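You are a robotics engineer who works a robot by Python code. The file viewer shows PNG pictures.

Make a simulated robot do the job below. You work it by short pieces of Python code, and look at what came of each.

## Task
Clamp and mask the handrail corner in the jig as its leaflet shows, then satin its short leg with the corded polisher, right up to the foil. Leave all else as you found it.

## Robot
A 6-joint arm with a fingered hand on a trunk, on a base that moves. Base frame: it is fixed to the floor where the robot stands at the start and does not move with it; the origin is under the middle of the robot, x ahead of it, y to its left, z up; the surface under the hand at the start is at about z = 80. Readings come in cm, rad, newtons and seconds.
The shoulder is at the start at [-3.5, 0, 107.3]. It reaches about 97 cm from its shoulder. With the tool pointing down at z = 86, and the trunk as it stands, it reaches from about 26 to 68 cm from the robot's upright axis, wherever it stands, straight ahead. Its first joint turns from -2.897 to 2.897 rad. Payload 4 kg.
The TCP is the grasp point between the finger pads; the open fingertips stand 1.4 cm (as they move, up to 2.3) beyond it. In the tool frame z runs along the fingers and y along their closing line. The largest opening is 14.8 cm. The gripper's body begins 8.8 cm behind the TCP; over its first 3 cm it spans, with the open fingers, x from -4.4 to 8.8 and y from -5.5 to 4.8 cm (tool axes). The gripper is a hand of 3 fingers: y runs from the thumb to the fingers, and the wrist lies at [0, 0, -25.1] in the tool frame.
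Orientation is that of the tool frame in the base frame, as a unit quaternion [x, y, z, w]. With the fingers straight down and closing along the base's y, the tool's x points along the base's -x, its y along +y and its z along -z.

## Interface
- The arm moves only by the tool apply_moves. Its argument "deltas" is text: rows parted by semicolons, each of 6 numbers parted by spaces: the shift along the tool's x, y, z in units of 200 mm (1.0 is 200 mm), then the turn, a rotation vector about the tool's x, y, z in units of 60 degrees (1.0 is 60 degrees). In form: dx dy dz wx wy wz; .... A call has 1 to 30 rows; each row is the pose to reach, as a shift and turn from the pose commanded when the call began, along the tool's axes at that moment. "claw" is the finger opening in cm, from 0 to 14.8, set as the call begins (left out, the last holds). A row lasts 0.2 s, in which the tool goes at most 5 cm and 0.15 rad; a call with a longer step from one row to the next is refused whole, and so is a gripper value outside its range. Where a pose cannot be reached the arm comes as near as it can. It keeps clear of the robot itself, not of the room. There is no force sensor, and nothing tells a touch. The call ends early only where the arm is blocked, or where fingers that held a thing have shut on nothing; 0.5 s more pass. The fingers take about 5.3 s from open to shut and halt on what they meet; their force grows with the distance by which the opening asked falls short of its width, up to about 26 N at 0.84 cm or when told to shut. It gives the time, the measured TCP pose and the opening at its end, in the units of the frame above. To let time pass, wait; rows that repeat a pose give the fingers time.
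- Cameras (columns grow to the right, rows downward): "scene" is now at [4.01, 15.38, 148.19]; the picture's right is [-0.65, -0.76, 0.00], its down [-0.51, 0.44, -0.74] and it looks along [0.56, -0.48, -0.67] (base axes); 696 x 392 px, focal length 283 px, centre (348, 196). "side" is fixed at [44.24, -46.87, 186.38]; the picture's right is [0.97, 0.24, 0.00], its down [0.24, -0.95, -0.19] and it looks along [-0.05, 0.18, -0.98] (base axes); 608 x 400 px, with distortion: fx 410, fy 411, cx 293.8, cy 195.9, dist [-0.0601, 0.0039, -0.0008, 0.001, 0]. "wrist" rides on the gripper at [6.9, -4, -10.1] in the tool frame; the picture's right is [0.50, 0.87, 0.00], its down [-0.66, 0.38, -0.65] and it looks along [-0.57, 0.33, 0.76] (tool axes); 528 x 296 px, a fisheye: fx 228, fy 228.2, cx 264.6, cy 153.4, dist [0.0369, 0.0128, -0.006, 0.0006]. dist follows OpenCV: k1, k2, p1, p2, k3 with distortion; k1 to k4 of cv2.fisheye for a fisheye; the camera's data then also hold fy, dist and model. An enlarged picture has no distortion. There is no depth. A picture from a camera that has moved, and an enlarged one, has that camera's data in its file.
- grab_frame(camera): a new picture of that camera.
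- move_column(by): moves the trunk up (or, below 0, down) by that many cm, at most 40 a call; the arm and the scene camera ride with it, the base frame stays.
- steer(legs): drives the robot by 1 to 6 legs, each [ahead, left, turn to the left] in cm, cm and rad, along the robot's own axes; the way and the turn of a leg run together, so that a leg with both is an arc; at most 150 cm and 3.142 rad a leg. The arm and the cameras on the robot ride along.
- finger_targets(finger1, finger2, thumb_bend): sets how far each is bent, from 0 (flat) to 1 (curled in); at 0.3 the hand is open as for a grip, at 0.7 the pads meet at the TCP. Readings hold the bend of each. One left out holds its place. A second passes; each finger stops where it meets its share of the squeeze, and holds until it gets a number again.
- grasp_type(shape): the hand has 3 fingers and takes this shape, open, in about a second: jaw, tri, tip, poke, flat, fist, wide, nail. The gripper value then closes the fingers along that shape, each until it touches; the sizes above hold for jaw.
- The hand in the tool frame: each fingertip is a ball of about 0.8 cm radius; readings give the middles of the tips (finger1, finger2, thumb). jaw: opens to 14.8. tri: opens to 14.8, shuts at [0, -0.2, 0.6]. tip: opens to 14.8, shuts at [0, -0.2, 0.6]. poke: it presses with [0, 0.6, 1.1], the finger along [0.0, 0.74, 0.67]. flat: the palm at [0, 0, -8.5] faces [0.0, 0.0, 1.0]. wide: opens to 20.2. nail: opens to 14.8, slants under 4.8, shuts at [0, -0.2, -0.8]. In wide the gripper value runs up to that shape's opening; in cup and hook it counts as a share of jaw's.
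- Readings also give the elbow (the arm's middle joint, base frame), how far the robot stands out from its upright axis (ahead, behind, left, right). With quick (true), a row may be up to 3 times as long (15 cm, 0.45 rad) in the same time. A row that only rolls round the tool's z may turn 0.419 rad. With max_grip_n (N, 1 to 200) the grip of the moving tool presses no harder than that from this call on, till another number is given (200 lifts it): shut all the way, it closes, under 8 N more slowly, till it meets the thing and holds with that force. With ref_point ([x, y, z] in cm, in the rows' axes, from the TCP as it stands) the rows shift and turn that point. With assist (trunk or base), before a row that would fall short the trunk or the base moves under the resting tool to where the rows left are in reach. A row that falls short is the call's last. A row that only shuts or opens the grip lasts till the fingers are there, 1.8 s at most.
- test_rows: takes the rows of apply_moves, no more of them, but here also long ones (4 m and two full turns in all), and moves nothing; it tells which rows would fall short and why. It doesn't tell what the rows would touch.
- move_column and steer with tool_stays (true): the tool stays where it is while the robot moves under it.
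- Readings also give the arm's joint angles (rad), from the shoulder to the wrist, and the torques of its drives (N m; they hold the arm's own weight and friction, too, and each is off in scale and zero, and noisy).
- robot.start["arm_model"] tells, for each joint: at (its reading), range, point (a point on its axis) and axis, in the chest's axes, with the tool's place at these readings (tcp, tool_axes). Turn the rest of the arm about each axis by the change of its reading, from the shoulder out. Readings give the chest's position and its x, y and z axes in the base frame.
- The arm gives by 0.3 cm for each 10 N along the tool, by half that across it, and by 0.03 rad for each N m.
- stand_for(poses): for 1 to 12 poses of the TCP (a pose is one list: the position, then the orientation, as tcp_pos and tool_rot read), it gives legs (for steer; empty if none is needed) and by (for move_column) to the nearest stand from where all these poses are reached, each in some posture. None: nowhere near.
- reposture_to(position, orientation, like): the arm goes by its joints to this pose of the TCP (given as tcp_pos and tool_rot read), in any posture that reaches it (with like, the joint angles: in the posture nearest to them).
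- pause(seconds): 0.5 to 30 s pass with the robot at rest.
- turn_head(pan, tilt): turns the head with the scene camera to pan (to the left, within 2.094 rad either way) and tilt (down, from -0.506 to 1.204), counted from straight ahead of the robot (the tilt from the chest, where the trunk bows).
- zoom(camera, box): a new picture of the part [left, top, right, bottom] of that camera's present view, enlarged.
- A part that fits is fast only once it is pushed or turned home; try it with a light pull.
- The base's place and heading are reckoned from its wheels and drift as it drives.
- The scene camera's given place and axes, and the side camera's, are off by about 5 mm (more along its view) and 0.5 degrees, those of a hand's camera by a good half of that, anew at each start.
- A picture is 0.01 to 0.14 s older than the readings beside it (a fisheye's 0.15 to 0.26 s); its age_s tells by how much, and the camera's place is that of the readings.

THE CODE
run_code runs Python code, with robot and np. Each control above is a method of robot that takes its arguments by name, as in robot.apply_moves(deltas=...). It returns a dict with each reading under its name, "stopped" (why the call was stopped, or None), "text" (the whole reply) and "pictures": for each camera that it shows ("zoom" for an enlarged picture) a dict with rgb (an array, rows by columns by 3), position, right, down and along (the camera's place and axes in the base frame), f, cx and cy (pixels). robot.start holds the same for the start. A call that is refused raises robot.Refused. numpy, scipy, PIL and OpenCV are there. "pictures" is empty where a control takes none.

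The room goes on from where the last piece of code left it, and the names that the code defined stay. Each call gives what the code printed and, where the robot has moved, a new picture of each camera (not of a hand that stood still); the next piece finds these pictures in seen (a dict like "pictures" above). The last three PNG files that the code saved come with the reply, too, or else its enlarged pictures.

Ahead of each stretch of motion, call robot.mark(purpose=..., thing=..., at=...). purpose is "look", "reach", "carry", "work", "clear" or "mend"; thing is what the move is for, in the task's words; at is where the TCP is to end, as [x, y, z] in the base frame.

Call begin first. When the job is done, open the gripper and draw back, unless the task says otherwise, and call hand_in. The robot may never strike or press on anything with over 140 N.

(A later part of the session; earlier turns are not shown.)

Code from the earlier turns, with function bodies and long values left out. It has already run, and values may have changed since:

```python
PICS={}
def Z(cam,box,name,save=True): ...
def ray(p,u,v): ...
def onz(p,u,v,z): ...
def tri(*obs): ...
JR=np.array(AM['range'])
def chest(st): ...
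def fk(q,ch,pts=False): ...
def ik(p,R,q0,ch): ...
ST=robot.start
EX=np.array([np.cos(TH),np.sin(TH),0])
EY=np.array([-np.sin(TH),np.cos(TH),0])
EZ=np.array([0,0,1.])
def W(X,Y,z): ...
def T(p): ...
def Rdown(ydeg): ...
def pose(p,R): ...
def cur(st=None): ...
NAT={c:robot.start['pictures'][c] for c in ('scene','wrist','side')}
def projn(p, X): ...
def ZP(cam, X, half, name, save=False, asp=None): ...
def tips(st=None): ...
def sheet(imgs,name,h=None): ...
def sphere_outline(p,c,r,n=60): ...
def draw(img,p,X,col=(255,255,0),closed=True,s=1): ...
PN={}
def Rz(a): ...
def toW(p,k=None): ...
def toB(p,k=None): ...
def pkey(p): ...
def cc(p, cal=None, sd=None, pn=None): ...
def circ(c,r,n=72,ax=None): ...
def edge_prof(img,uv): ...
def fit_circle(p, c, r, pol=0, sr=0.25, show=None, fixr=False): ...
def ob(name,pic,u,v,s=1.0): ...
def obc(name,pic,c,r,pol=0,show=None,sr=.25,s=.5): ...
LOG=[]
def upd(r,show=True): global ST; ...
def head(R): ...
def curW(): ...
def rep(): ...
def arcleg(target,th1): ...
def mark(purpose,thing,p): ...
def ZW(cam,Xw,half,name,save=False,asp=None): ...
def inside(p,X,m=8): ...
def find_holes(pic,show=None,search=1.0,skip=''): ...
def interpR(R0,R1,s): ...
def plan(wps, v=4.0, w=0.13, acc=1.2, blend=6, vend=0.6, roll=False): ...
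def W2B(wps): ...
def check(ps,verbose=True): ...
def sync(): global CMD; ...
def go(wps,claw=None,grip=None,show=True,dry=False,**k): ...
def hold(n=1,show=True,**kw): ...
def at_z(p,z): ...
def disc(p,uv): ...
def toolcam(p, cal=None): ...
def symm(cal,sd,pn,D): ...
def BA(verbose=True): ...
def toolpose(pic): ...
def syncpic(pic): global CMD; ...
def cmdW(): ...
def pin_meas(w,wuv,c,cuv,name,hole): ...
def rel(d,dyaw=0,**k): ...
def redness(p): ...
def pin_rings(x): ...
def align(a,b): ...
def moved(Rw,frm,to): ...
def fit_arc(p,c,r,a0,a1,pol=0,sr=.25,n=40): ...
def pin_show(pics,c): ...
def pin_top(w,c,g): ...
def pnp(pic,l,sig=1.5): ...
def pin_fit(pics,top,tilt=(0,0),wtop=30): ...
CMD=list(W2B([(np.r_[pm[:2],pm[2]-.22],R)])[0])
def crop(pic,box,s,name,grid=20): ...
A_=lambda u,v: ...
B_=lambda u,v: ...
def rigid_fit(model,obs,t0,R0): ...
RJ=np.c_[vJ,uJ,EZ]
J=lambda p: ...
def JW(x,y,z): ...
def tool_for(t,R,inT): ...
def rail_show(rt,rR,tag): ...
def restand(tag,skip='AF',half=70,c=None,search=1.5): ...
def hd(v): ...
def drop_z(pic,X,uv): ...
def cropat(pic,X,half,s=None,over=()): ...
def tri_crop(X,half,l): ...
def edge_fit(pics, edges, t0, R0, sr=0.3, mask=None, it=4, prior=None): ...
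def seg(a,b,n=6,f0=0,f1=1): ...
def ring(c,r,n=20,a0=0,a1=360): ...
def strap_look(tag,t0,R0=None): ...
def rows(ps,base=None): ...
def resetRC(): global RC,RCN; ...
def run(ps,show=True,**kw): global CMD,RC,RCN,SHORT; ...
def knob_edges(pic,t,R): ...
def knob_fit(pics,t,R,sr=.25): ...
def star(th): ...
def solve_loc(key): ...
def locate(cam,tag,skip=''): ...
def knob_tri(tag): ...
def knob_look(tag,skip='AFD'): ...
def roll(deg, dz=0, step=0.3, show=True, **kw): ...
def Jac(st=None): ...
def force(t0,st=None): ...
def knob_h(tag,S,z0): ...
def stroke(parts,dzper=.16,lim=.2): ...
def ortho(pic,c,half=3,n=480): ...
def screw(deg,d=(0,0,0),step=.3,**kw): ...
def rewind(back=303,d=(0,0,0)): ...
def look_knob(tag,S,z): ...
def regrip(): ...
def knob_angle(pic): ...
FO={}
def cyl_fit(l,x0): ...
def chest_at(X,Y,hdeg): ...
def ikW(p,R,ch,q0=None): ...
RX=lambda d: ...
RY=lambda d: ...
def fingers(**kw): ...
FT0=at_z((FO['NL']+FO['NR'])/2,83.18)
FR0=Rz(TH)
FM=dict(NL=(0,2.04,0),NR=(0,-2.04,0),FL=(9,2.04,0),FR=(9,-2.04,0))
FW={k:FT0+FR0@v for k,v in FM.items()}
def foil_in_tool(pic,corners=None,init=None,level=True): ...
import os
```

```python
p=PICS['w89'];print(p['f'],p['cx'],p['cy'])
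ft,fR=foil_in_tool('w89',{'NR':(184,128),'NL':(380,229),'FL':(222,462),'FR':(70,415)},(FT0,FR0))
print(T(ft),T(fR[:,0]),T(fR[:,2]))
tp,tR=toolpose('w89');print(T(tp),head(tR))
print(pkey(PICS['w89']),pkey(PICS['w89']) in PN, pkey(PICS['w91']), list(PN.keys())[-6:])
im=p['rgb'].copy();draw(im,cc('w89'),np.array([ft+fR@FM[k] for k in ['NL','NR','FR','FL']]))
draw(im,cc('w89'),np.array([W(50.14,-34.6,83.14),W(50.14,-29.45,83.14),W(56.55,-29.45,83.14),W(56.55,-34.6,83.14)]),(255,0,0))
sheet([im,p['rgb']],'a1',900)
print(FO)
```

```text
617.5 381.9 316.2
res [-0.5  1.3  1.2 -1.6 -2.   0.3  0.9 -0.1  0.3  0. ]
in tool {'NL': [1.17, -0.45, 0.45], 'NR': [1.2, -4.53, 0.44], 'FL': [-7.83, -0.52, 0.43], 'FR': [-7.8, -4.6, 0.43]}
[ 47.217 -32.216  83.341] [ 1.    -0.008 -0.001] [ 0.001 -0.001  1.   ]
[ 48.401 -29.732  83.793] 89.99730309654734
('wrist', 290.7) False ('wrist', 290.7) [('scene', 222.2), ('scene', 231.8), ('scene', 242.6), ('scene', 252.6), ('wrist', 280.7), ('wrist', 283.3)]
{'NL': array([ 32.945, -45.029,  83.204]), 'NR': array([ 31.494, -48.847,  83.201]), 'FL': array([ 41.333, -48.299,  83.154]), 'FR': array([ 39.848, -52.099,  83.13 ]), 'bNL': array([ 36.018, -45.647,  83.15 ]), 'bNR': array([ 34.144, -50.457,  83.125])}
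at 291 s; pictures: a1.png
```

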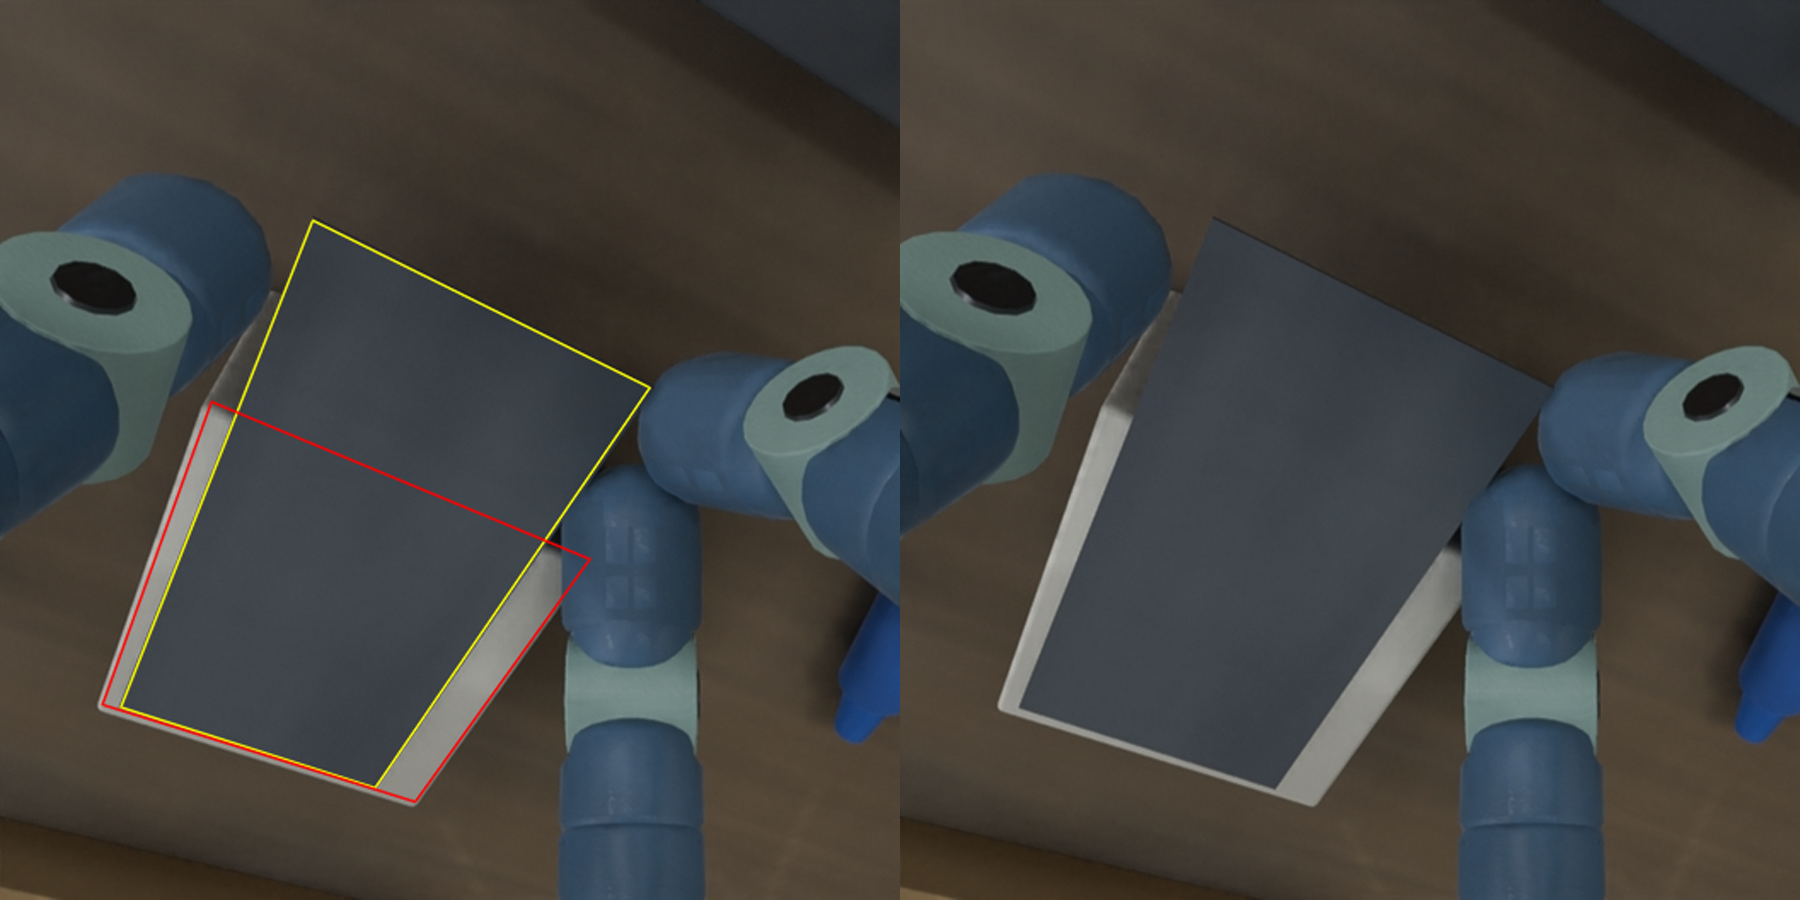

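```python
def grip_pose(ft,fR,uB=.62,uC=3.65,hB=.2,hC=-.4,hA=-.25):
    # ball centres beside the foil (ft: middle of the near end, top face)
    B=ft+fR@[uB,2.04+.78,hB-.035];C=ft+fR@[uC,2.04+.70,hC-.035];A=ft+fR@[(uB+uC)/2,-2.04-.76,hA-.035]
    x=(B-C)/np.linalg.norm(B-C);m=(B+C)/2;y=m-A;y-=x*(x@y);L=np.linalg.norm(y);y/=L;z=np.cross(x,y);r=np.linalg.norm(B-C)/np.sqrt(3)
    return m-y*r/2-z*.6,np.c_[x,y,z],r,L-r/2
far=W(56.2,-32.25,83.18);th=np.radians(-11);fR1=Rz(th)@np.c_[EX,EY,EZ];ft1=far-fR1[:,0]*9
gp,gR,rf,rA=grip_pose(ft1,fR1);print(T(gp),head(gR),T(gR[:,2]),rf,rA)
ps=go([(gp,gR)],dry=True,v=.8)
print(robot.test_rows(deltas=rows([ps[-1]]))['text'][:300])
# place
pt=JW(-3.3,-7.45,0);pt[2]=85.35;pR=np.c_[-RJ[:,1],RJ[:,0],EZ];print(T(pt),T(pR[:,0]),T(pR[:,1]),np.linalg.det(pR))
pp,ppR,_,_=grip_pose(pt,pR);print(T(pp),head(ppR),T(ppR[:,2]))
ps=go([(gp+EZ*4,gR),(pp+EZ*3,ppR),(pp,ppR)],dry=True)
print(JR, T(cmdW()[0]), T(cmdW()[1][:,2]))
```

```text
[ 49.906 -29.119  83.615] 77.25114290644368 [-0.185  0.063 -0.981] 1.7839375923314529 4.687346861832902
rows 3 max err 0.00 qmin [-0.167  0.914  0.     0.658  0.01   1.122 -1.008] qmax [-0.125  1.074  0.     0.979  0.121  1.381 -0.916] qend [-0.125  1.074  0.     0.658  0.121  1.381 -0.916]
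every row is in reach
fingertips at the last pose, as now bent (base frame): [[35.6, -43.6, 83.1], [36.9, -44.5, 82.7], [33.0, -49.0, 82.8]]
[ 35.857 -40.649  85.35 ] [-0.004  1.    -0.   ] [-1.    -0.004  0.   ] 1.0
[ 33.977 -38.431  85.785] 178.45193677924505 [-0.026 -0.194 -0.981]
rows 22 max err 0.00 qmin [-0.252  0.473  0.     0.731 -0.251  0.858 -2.356] qmax [-0.131  0.982  0.     1.753  0.103  1.412 -0.961] qend [-0.251  0.514  0.     1.753 -0.251  0.858 -2.347]
[[-2.862  2.862]
 [-1.466  2.059]
 [ 0.     0.   ]
 [ 0.035  2.566]
 [-2.862  2.862]
 [-2.007  2.007]
 [-3.002  3.002]] [ 48.389 -29.588  83.693] [ 0.  0. -1.]
at 291 s; pictures: scene, wrist, side
```

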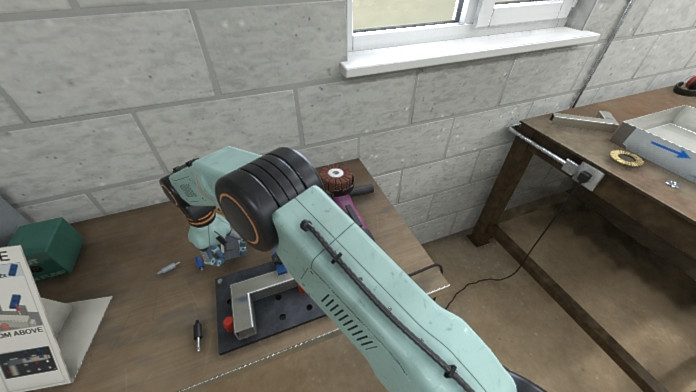

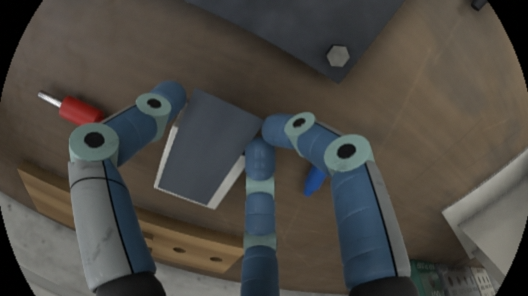

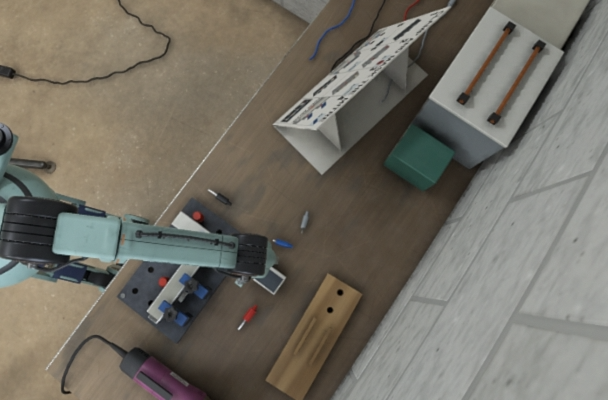

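```python
CMD[0]=toB(W(48.4,-29.73,83.63))
mark('mend','foil',gp)
fingers(thumb_bend=.365)
p0,R0=cmdW()
go([(p0+W(0.1,1.0,0),interpR(R0,gR,.25)),(gp+W(0,.5,0.05),gR)],v=.6,w=.05,blend=.3,vend=.3)
bf=.3+(8.2-1.78)/18.5+.003;print(bf)
fingers(finger1=bf,finger2=bf)
a=ZW('wrist',W(50,-32,83.2),90,'w92',save=False);c=ZW('scene',W(50,-32,83.2),45,'c92')
sheet([a['rgb']],'a1',1056);sheet([c['rgb']],'a2',784)
```

```text
t 292.0 stopped None | TCP(table) [ 48.345 -29.805  83.51 ] head 90.0 z-axis [-0.003  0.004 -1.   ] meas-cmd [-0.054 -0.076 -0.12 ] rot err [-0.004  0.003 -0.001] w 5.7
  tips [[0.8, 0.55, 0.59], [-0.75, 0.64, 0.77], [0.08, -6.58, 0.66]] bend [0.69, 0.68, 0.41]
  q [-0.18, 0.857, 0.0, 1.096, -0.03, 1.021, -1.038] tq [0.65, -24.28, -1.56, -6.07, 0.13, 0.11, -0.03] chest [-33.23, -54.49, 107.81] base [-26.49, -54.89, -0.024]
rows 7 max err 0.00 qmin [-0.181  0.877  0.     0.631 -0.024  1.053 -1.023] qmax [-0.131  1.087  0.     1.055  0.12   1.395 -0.907] qend [-0.131  1.087  0.     0.631  0.12   1.395 -0.907]
t 293.8 stopped None | TCP(table) [ 49.755 -28.592  83.64 ] head 77.4 z-axis [-0.192  0.066 -0.979] meas-cmd [-0.151  0.025 -0.025] rot err [-0.001  0.008 -0.002] w 6.63
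  tips [[0.8, 0.55, 0.59], [-0.8, 0.5, 0.63], [-0.01, -7.64, 0.63]] bend [0.69, 0.69, 0.36]
  q [-0.131, 1.082, 0.0, 0.646, 0.126, 1.391, -0.913] tq [0.95, -26.34, -1.53, -6.06, 0.35, 0.25, -0.04] chest [-33.22, -54.5, 107.81] base [-26.48, -54.89, -0.024]
0.650027027027027
t 295.1 stopped None | TCP(table) [ 49.744 -28.564  83.62 ] head 77.4 z-axis [-0.19   0.066 -0.98 ] meas-cmd [-0.162  0.053 -0.045] rot err [-0.002  0.006 -0.002] w 7.0
  tips [[1.31, 0.83, 0.68], [-1.29, 0.81, 0.55], [-0.01, -7.64, 0.63]] bend [0.66, 0.66, 0.36]
  q [-0.131, 1.082, 0.0, 0.648, 0.126, 1.389, -0.913] tq [0.51, -26.42, -1.35, -6.3, 0.28, 0.28, -0.02] chest [-33.22, -54.49, 107.81] base [-26.49, -54.89, -0.024]
at 295 s; pictures: scene, wrist, side, a1.png, a2.png
```

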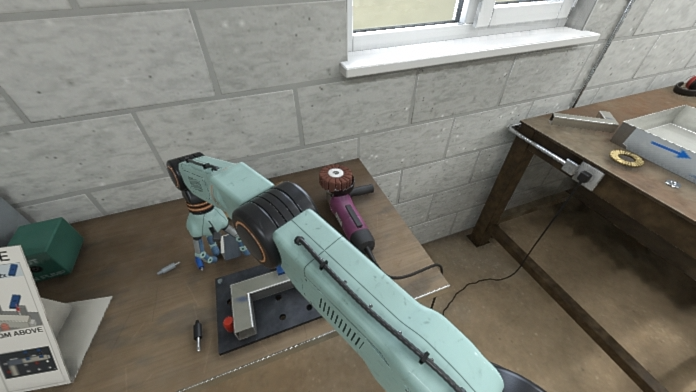

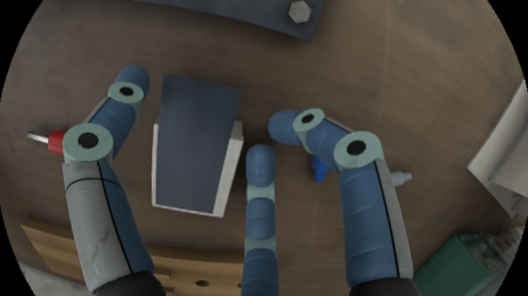

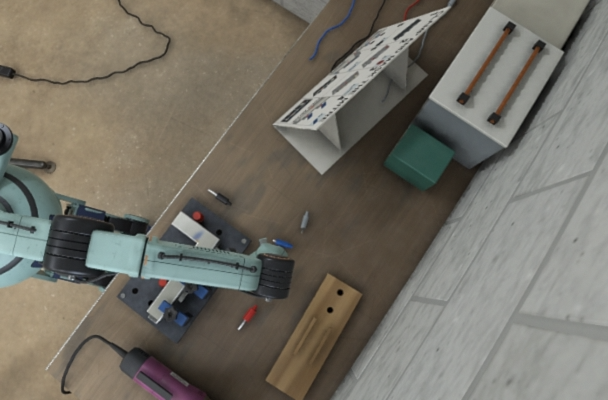

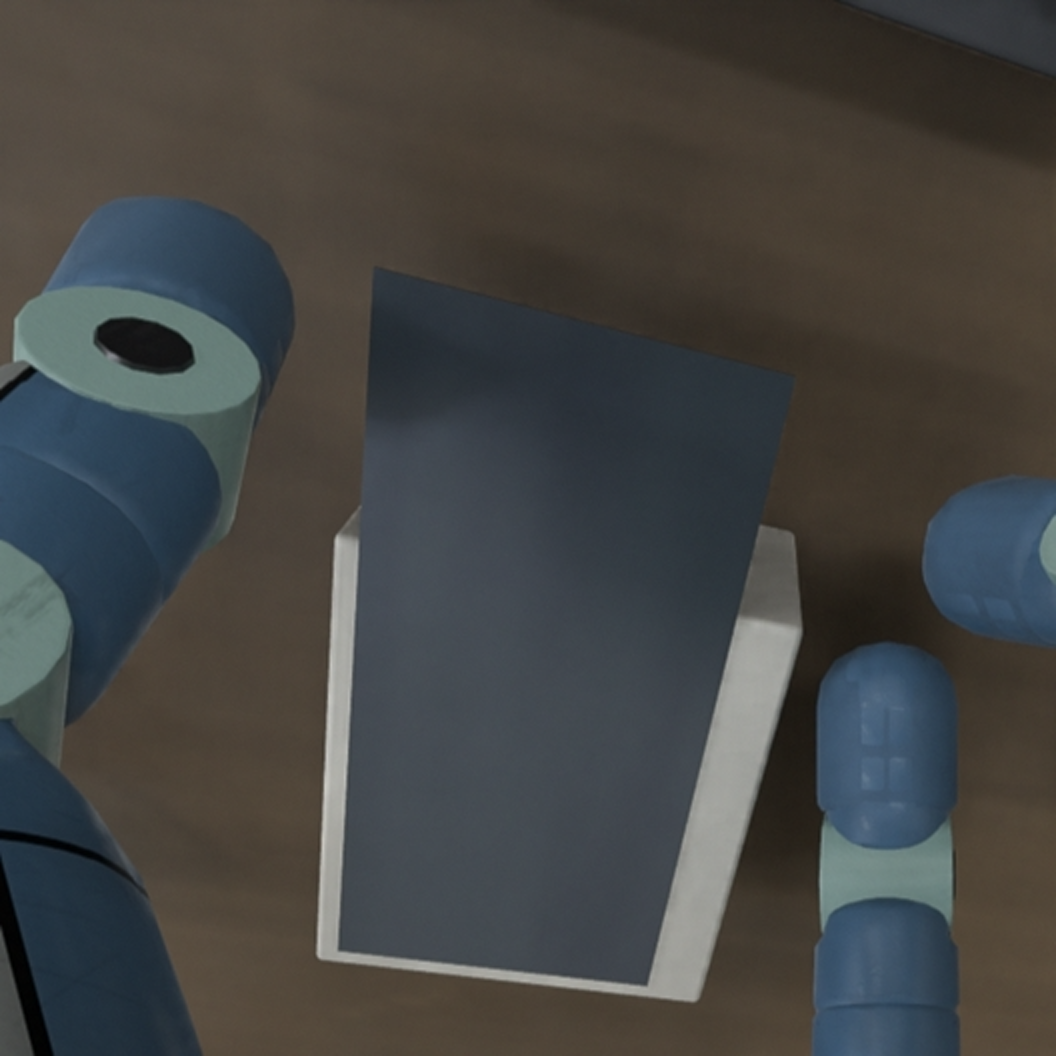

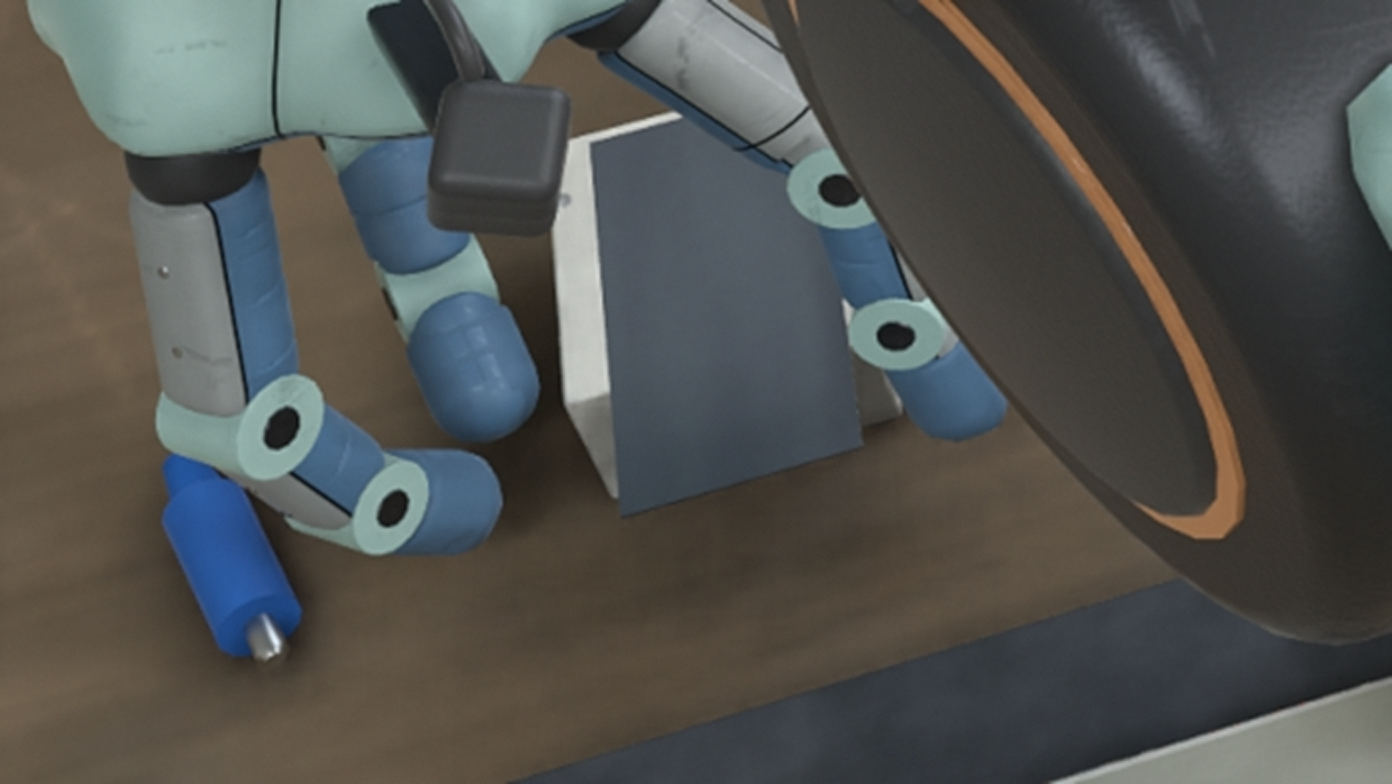

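```python
r=robot.grab_frame(camera='wrist');print({k:r.get(k) for k in ['time_s','fingertips','bend','tcp_pos']})
NAT.clear();a=ZW('wrist',W(50,-32,83.2),90,'w93',save=False)
print(np.abs(a['rgb'].astype(float)-PICS['w92']['rgb']).mean())
FE=[]
for A_,B_ in [('NL','FL'),('NR','FR'),('FL','FR'),('NL','NR')]:
    A_=np.array(FM[A_],float);B_=np.array(FM[B_],float);n=int(np.linalg.norm(B_-A_)/.3)
    FE+=[(A_+(B_-A_)*i/n,A_+(B_-A_)*(i+1)/n) for i in range(n)]
ft,fR=foil_in_tool('w92',{'NR':(187.5,134),'NL':(397.5,188.5),'FL':(323.5,492.5),'FR':(169,475)},(FT0,FR0))
def tips_in_foil(pic,ft,fR,rf,rA):
    t,R=toolpose(pic);rf=np.broadcast_to(rf,2)
    for n,v in [('B',[.866*rf[0],.5*rf[0],.6]),('C',[-.866*rf[1],.5*rf[1],.6]),('A',[0,-rA,.6])]: print(n,(fR.T@(t+R@v-ft)+[0,0,.035]).round(2),end=' ')
    print('foil',T(ft),T(fR[:,0]),T(fR[:,2]))
tips_in_foil('w92',ft,fR,1.7,4.75)
ft2,fR2=edge_fit(['w92'],FE,ft,fR,sr=.12);tips_in_foil('w92',ft2,fR2,1.7,4.75)
sheet([a['rgb'],PICS['w92']['rgb']],'a1',900)
```

```text
{'time_s': None, 'fingertips': None, 'bend': None, 'tcp_pos': None}
5.001683501683502
res [ 0.3 -0.1 -0.3 -0.3 -0.4  0.1  0.3  0.4  0.1  0.3]
in tool {'NL': [2.13, -2.29, 0.64], 'NR': [1.26, -6.27, 0.37], 'FL': [-6.48, -0.29, -1.07], 'FR': [-7.35, -4.26, -1.35]}
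B [1.34 4.96 0.02] C [ 4.15  4.33 -0.57] A [ 1.5  -0.81 -0.41] foil [ 47.216 -32.343  83.35 ] [ 1.     0.005 -0.001] [ 0.001 -0.     1.   ]
median res 0.006
B [ 1.36  4.96 -0.13] C [ 4.17  4.31 -0.76] A [ 1.5  -0.82 -0.48] foil [ 47.203 -32.35   83.403] [1.    0.008 0.016] [-0.016 -0.016  1.   ]
at 295 s; pictures: fit.png, a1.png
```

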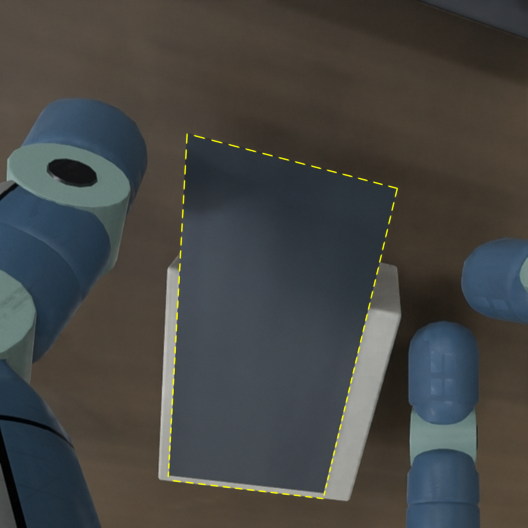

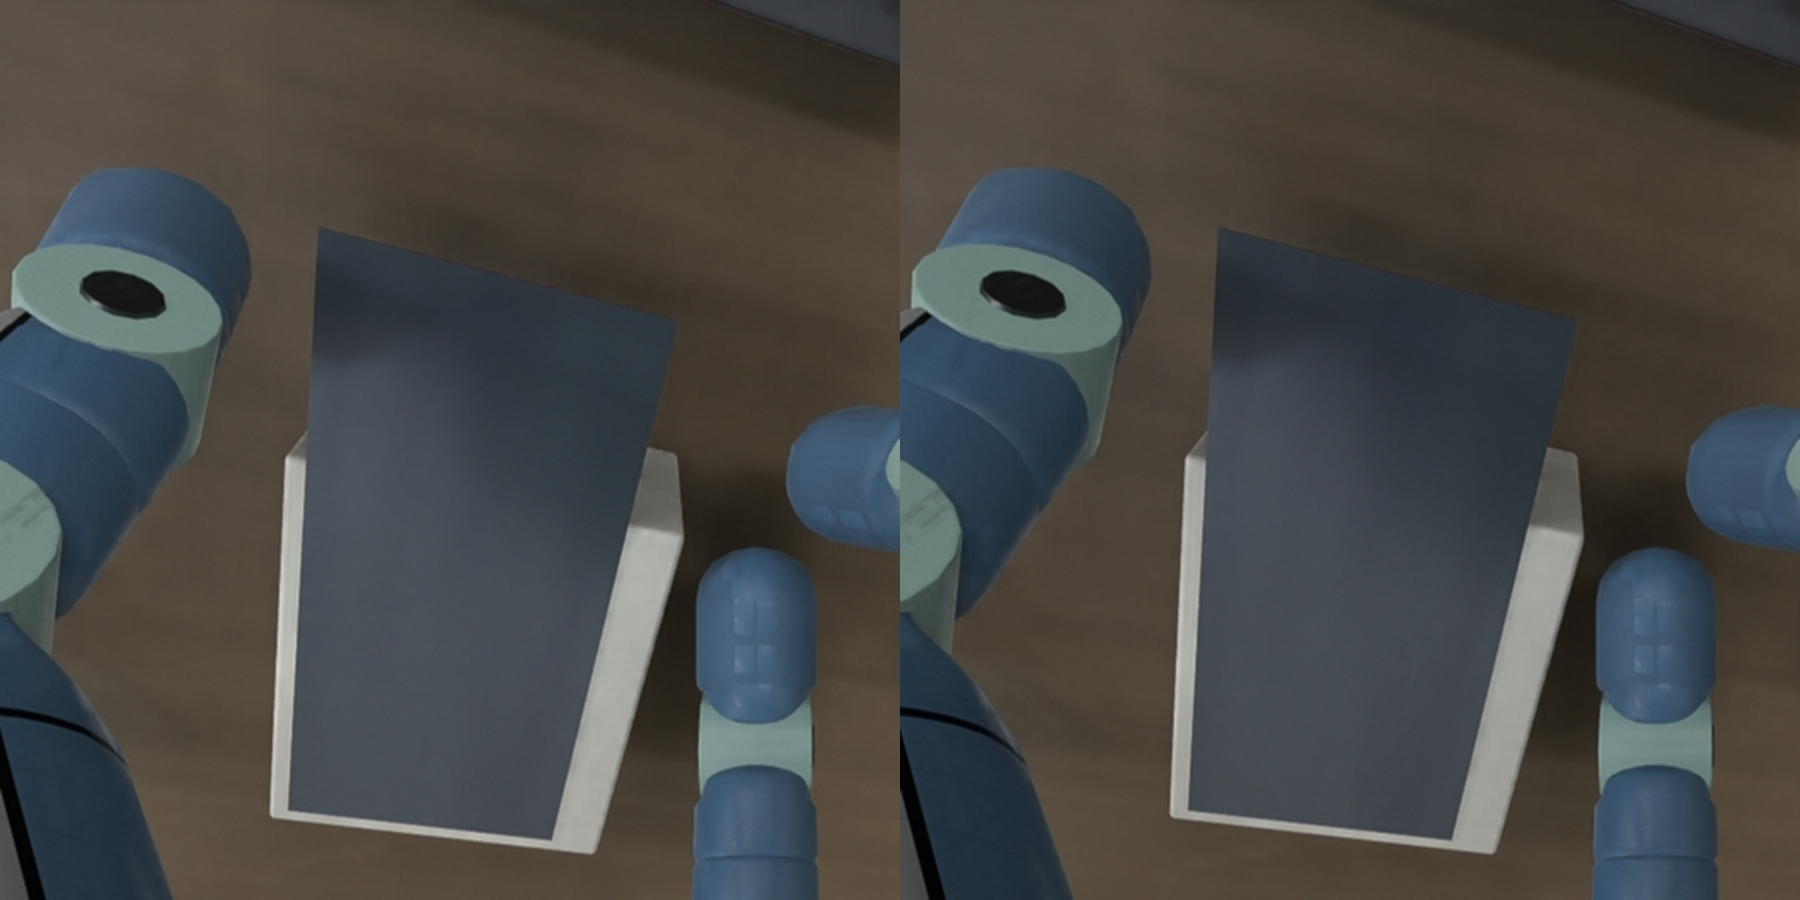

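```python
p=cc('w92')
for uv in [(401,315),(350,499),(167,272),(158,479),(368,308)]: print(T(onz(p,*uv,83.28)).round(2))
t,R=toolpose('w92');print(T(t),head(R),T(R[:,2]))
for n,v in [('B',[1.33,.78,.6]),('C',[-1.33,.78,.6]),('A',[0,-4.85,.6])]: print(n,T(t+R@v))
D=np.array([[l['bend'][2],-l['fingertips'][2][1]] for l in LOG if 'bend' in l]);
for b in np.unique(D[:,0]): print(b,np.unique(D[D[:,0]==b,1])[:8])
```

```text
[ 50.14 -29.48  83.28]
[ 56.4  -29.45  83.28]
[ 50.25 -34.65  83.28]
[ 56.47 -34.63  83.28]
[ 50.13 -30.28  83.28]
[ 49.866 -28.555  83.607] 77.40155305997924 [-0.191  0.067 -0.979]
B [ 48.648 -27.475  83.307]
C [ 51.194 -28.031  82.771]
A [ 48.693 -33.246  82.902]
0.3 [8.16]
0.36 [7.64]
0.41 [6.58]
0.42 [6.13 6.31]
0.45 [5.42]
0.48 [5.07]
0.5 [4.41 4.43 4.5  4.52]
0.51 [4.47]
0.52 [4.   4.02 4.07]
0.53 [3.91]
0.55 [3.48]
0.57 [2.99 3.04 3.06 3.07 3.08 3.09 3.1  3.13]
0.58 [2.34 3.07 3.08 3.09 3.15]
0.59 [2.71 2.87 2.89]
0.6 [2.19 2.3  2.5  2.56 2.57 2.58 2.6  2.71]
0.61 [2.19]
0.62 [1.97 2.26]
0.63 [1.82 1.87 1.88 1.89 1.9  1.92 1.93 1.94]
0.64 [1.62 1.64 1.76 1.81 1.93]
0.65 [1.46 1.53 1.55 1.58 1.61 1.62 1.67 1.83]
at 295 s; pictures: none, as the robot has not moved
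```

```python
rel((0.02,-.42,.14),v=.2,vend=.2)
fingers(thumb_bend=.462)
def look_foil(tag,init=None):
    a=ZW('wrist',toW(ST['tcp_pos'])+curW()[1]@[-.6,-2.4,0],90,'w'+tag);c=ZW('scene',toW(ST['tcp_pos'])+curW()[1]@[-1,-2.4,0],45,'c'+tag)
    sheet([a['rgb']],'a1',1056);sheet([c['rgb']],'a2',784)
import time;time.sleep(2)
look_foil('94')
```

```text
rows 3 max err 0.00 qmin [-0.129  1.073  0.     0.639  0.12   1.386 -0.914] qmax [-0.126  1.082  0.     0.654  0.121  1.392 -0.91 ] qend [-0.126  1.073  0.     0.654  0.121  1.386 -0.914]
t 296.0 stopped None | TCP(table) [ 49.743 -29.121  83.63 ] head 77.4 z-axis [-0.19   0.068 -0.979] meas-cmd [-0.182 -0.084 -0.175] rot err [-0.004  0.007 -0.003] w 7.15
  tips [[1.48, 0.85, 0.6], [-1.46, 0.94, 0.64], [-0.01, -7.64, 0.63]] bend [0.65, 0.65, 0.36]
  q [-0.124, 1.066, 0.0, 0.672, 0.127, 1.381, -0.922] tq [1.03, -26.5, -1.43, -6.21, 0.26, 0.36, -0.01] chest [-33.22, -54.5, 107.81] base [-26.49, -54.89, -0.024]
t 297.3 stopped None | TCP(table) [ 49.723 -29.097  83.64 ] head 77.4 z-axis [-0.19   0.066 -0.98 ] meas-cmd [-0.202 -0.06  -0.165] rot err [-0.002  0.006 -0.002] w 5.82
  tips [[1.48, 0.85, 0.6], [-1.46, 0.94, 0.64], [-0.08, -6.36, 0.8]] bend [0.65, 0.65, 0.45]
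  q [-0.126, 1.066, 0.0, 0.672, 0.127, 1.381, -0.922] tq [1.01, -26.13, -1.62, -6.03, 0.29, 0.28, -0.02] chest [-33.23, -54.49, 107.81] base [-26.49, -54.89, -0.024]
at 298 s; pictures: scene, wrist, side, a1.png, a2.png
```

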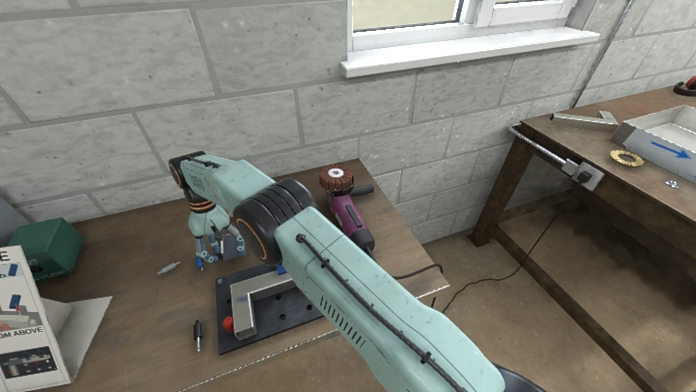

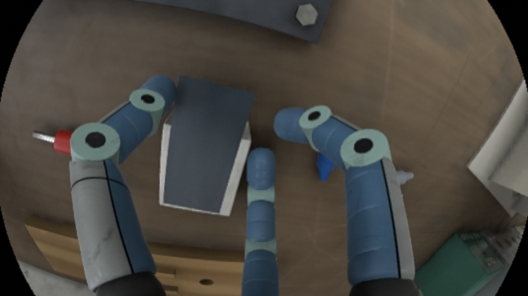

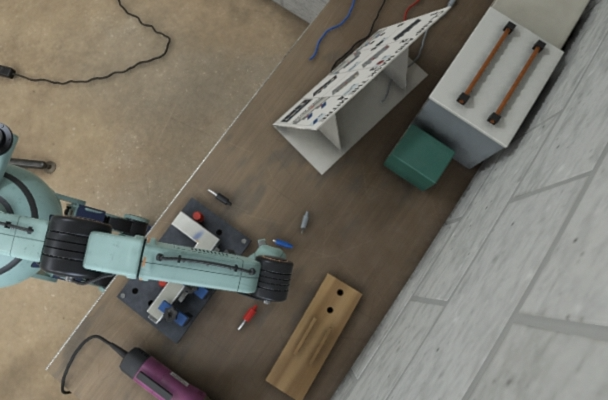

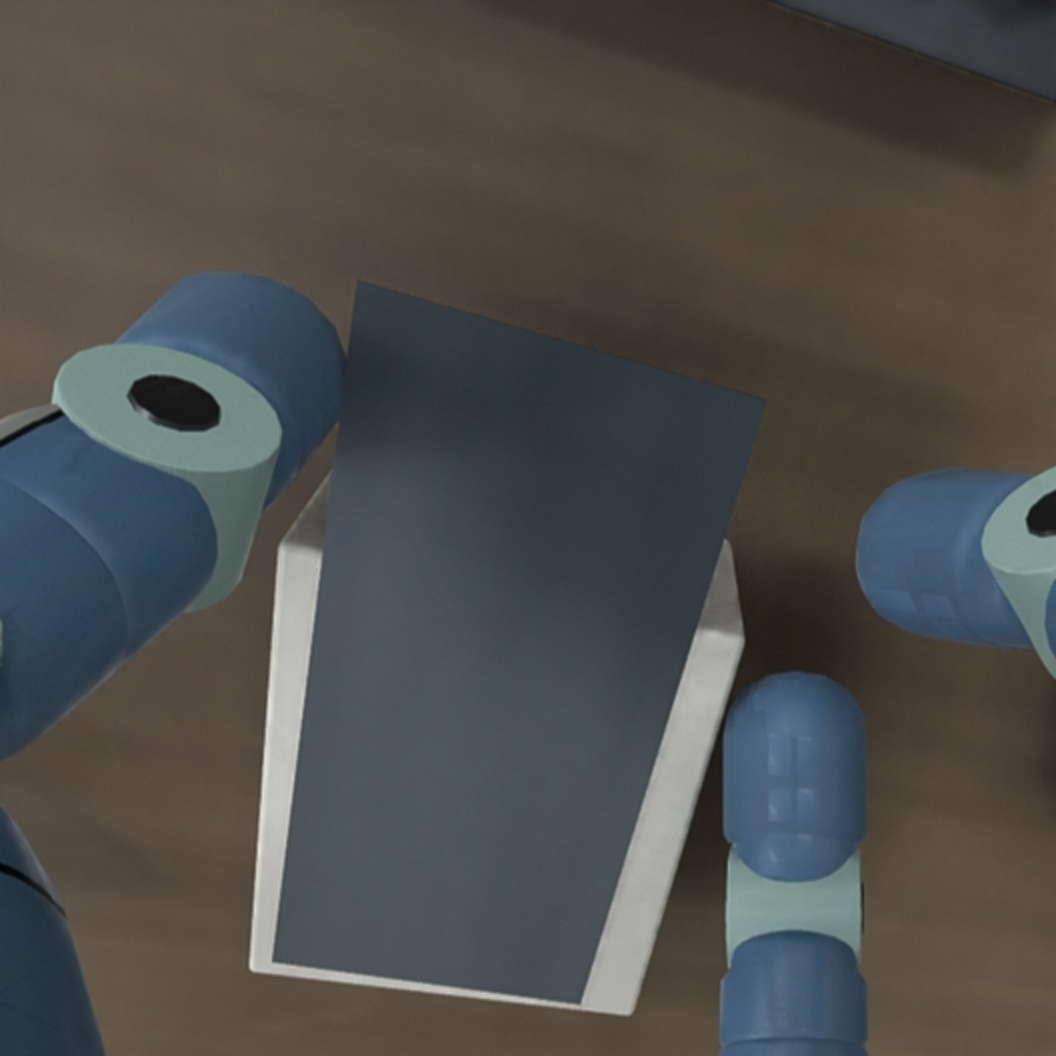

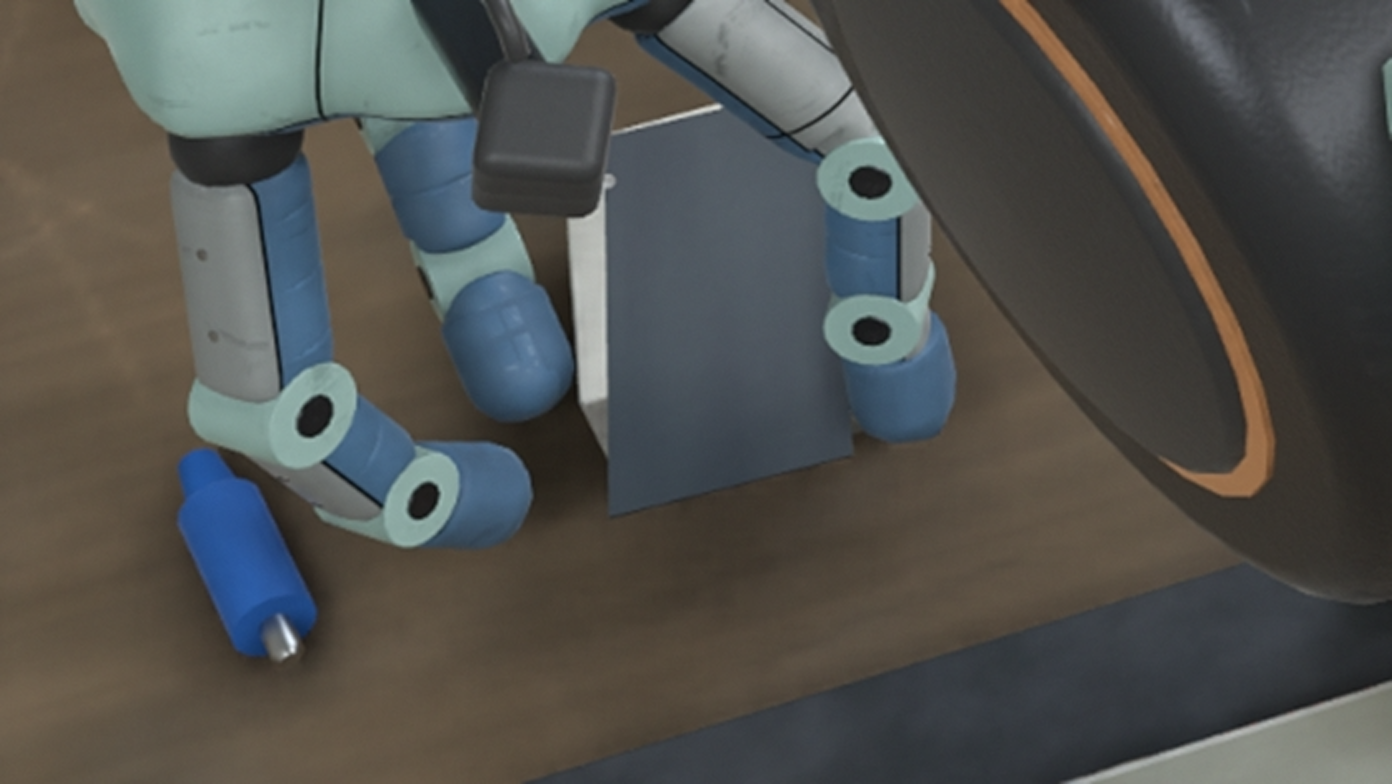

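```python
ft,fR=foil_in_tool('w94',{'NR':(178.5,140.5),'NL':(383.5,200),'FL':(290,501.5),'FR':(136,481)},(FT0,FR0))
tips_in_foil('w94',ft,fR,1.72,4.8)
ft2,fR2=edge_fit(['w94'],FE,ft,fR,sr=.1);tips_in_foil('w94',ft2,fR2,1.72,4.8)
t,R=toolpose('w94');print(T(t))
r=robot.test_rows(deltas='0 0 0 0 0 0');print(r['text'])
NAT.clear();look_foil('95')
```

```text
res [ 0.5 -0.2 -0.6 -0.2 -0.2  0.5  0.3  0.   0.   0.4]
in tool {'NL': [2.18, -1.54, 0.87], 'NR': [1.43, -5.54, 0.63], 'FL': [-6.48, 0.21, -0.85], 'FR': [-7.23, -3.8, -1.1]}
B [1.18 4.25 0.22] C [ 4.05  3.69 -0.38] A [ 1.52 -1.58 -0.21] foil [ 47.354 -32.006  83.368] [ 1.    -0.026 -0.001] [0.001 0.    1.   ]
median res 0.003
B [ 1.2   4.26 -0.02] C [ 4.07  3.68 -0.59] A [ 1.54 -1.58 -0.24] foil [ 47.333 -32.016  83.458] [ 1.    -0.026 -0.002] [ 0.001 -0.035  0.999]
[ 49.999 -28.985  83.819]
every row is in reach
fingertips at the last pose, as now bent (base frame): [[35.3, -42.7, 83.5], [37.8, -44.3, 82.9], [32.8, -49.2, 82.9]]
at 298 s; pictures: scene, wrist, side, fit.png, a1.png, a2.png
```

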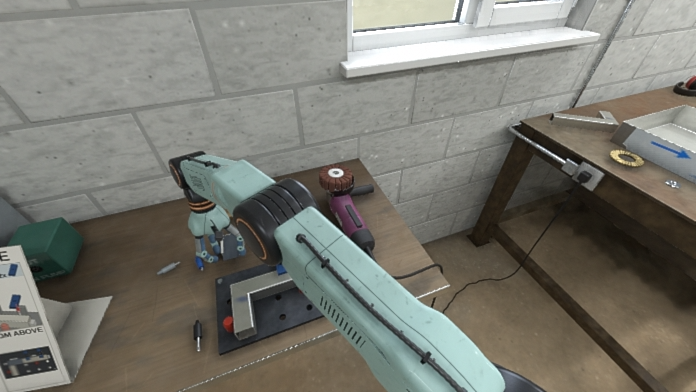

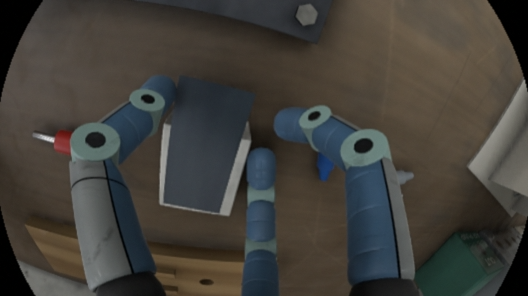

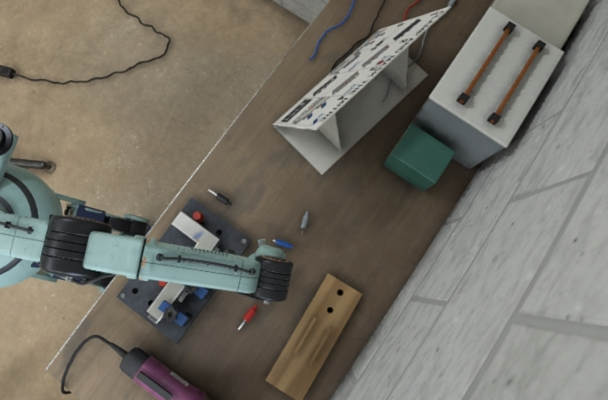

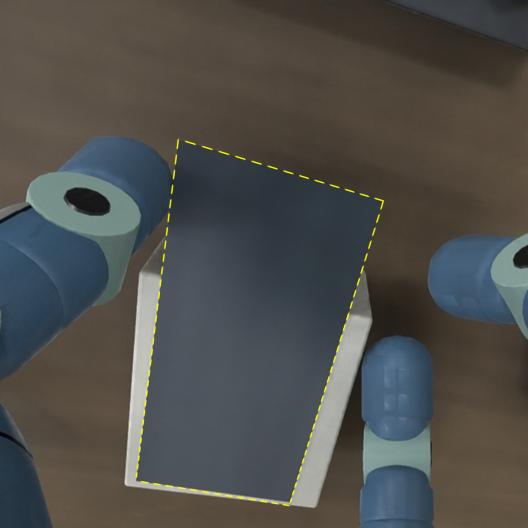

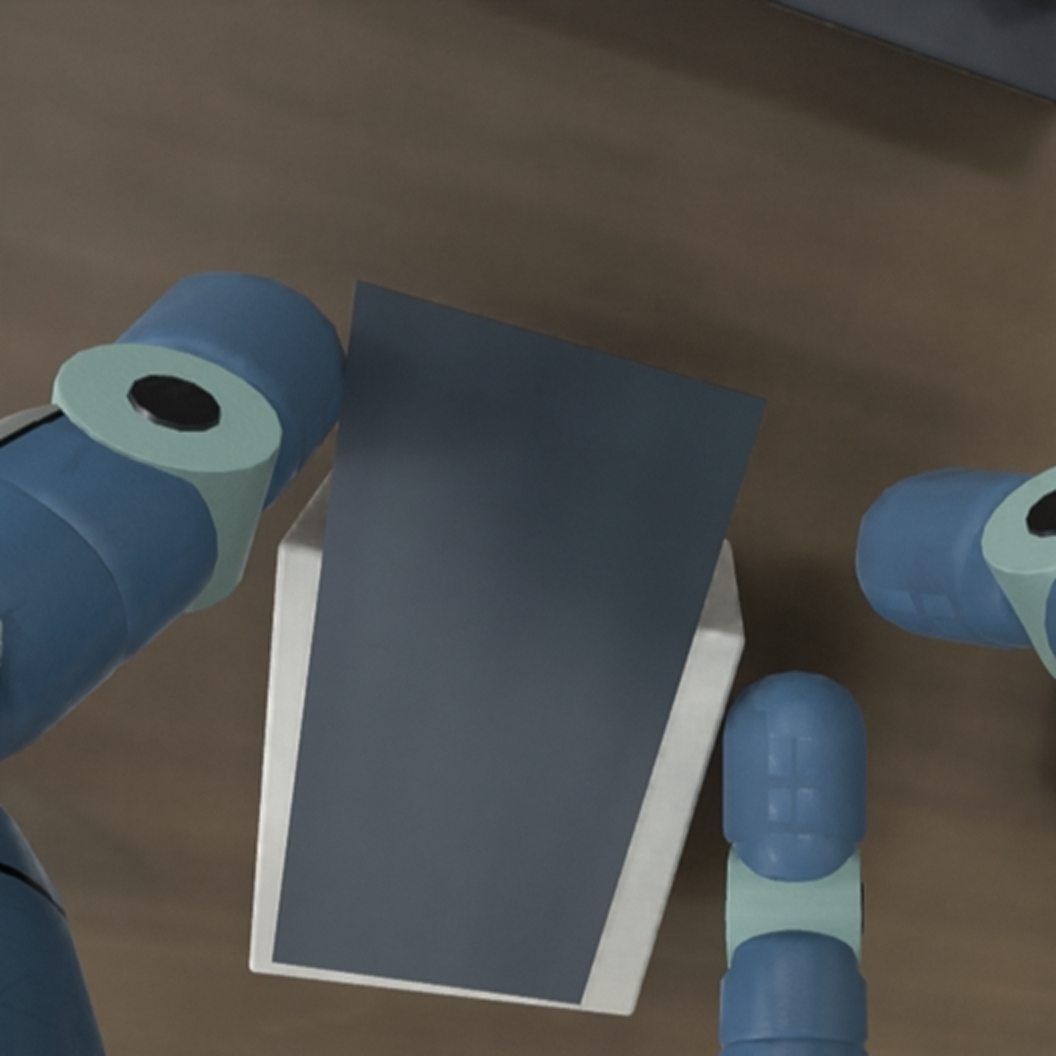

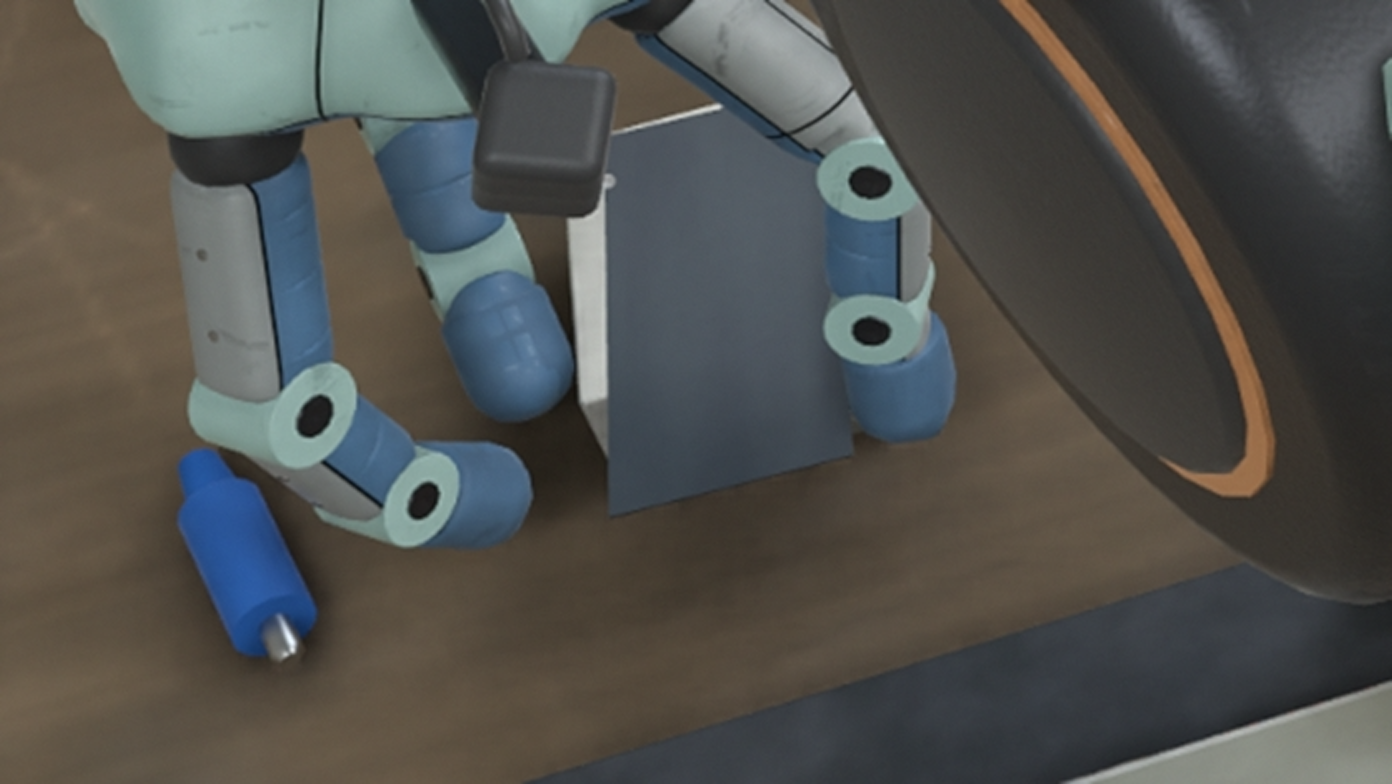

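```python
fingers(thumb_bend=.496)
r=robot.pause(seconds=0.8);upd(r)
look_foil('96')
```

```text
t 299.1 stopped None | TCP(table) [ 49.723 -29.097  83.64 ] head 77.4 z-axis [-0.19   0.066 -0.98 ] meas-cmd [-0.202 -0.06  -0.165] rot err [-0.002  0.006 -0.002] w 4.36
  tips [[1.48, 0.85, 0.6], [-1.46, 0.94, 0.64], [-0.01, -4.81, 0.56]] bend [0.65, 0.65, 0.49]
  q [-0.126, 1.066, 0.0, 0.672, 0.127, 1.381, -0.922] tq [0.79, -26.29, -1.41, -6.08, 0.28, 0.27, 0.02] chest [-33.22, -54.49, 107.81] base [-26.49, -54.89, -0.024]
t 299.9 stopped None | TCP(table) [ 49.723 -29.097  83.64 ] head 77.4 z-axis [-0.19   0.066 -0.98 ] meas-cmd [-0.202 -0.06  -0.165] rot err [-0.002  0.006 -0.002] w 4.29
  tips [[1.48, 0.85, 0.6], [-1.46, 0.94, 0.64], [0.05, -4.7, 0.67]] bend [0.65, 0.65, 0.49]
  q [-0.126, 1.066, 0.0, 0.672, 0.127, 1.381, -0.922] tq [0.96, -26.33, -1.67, -6.1, 0.29, 0.3, -0.03] chest [-33.22, -54.49, 107.81] base [-26.49, -54.89, -0.024]
at 300 s; pictures: scene, wrist, side, a1.png, a2.png
```

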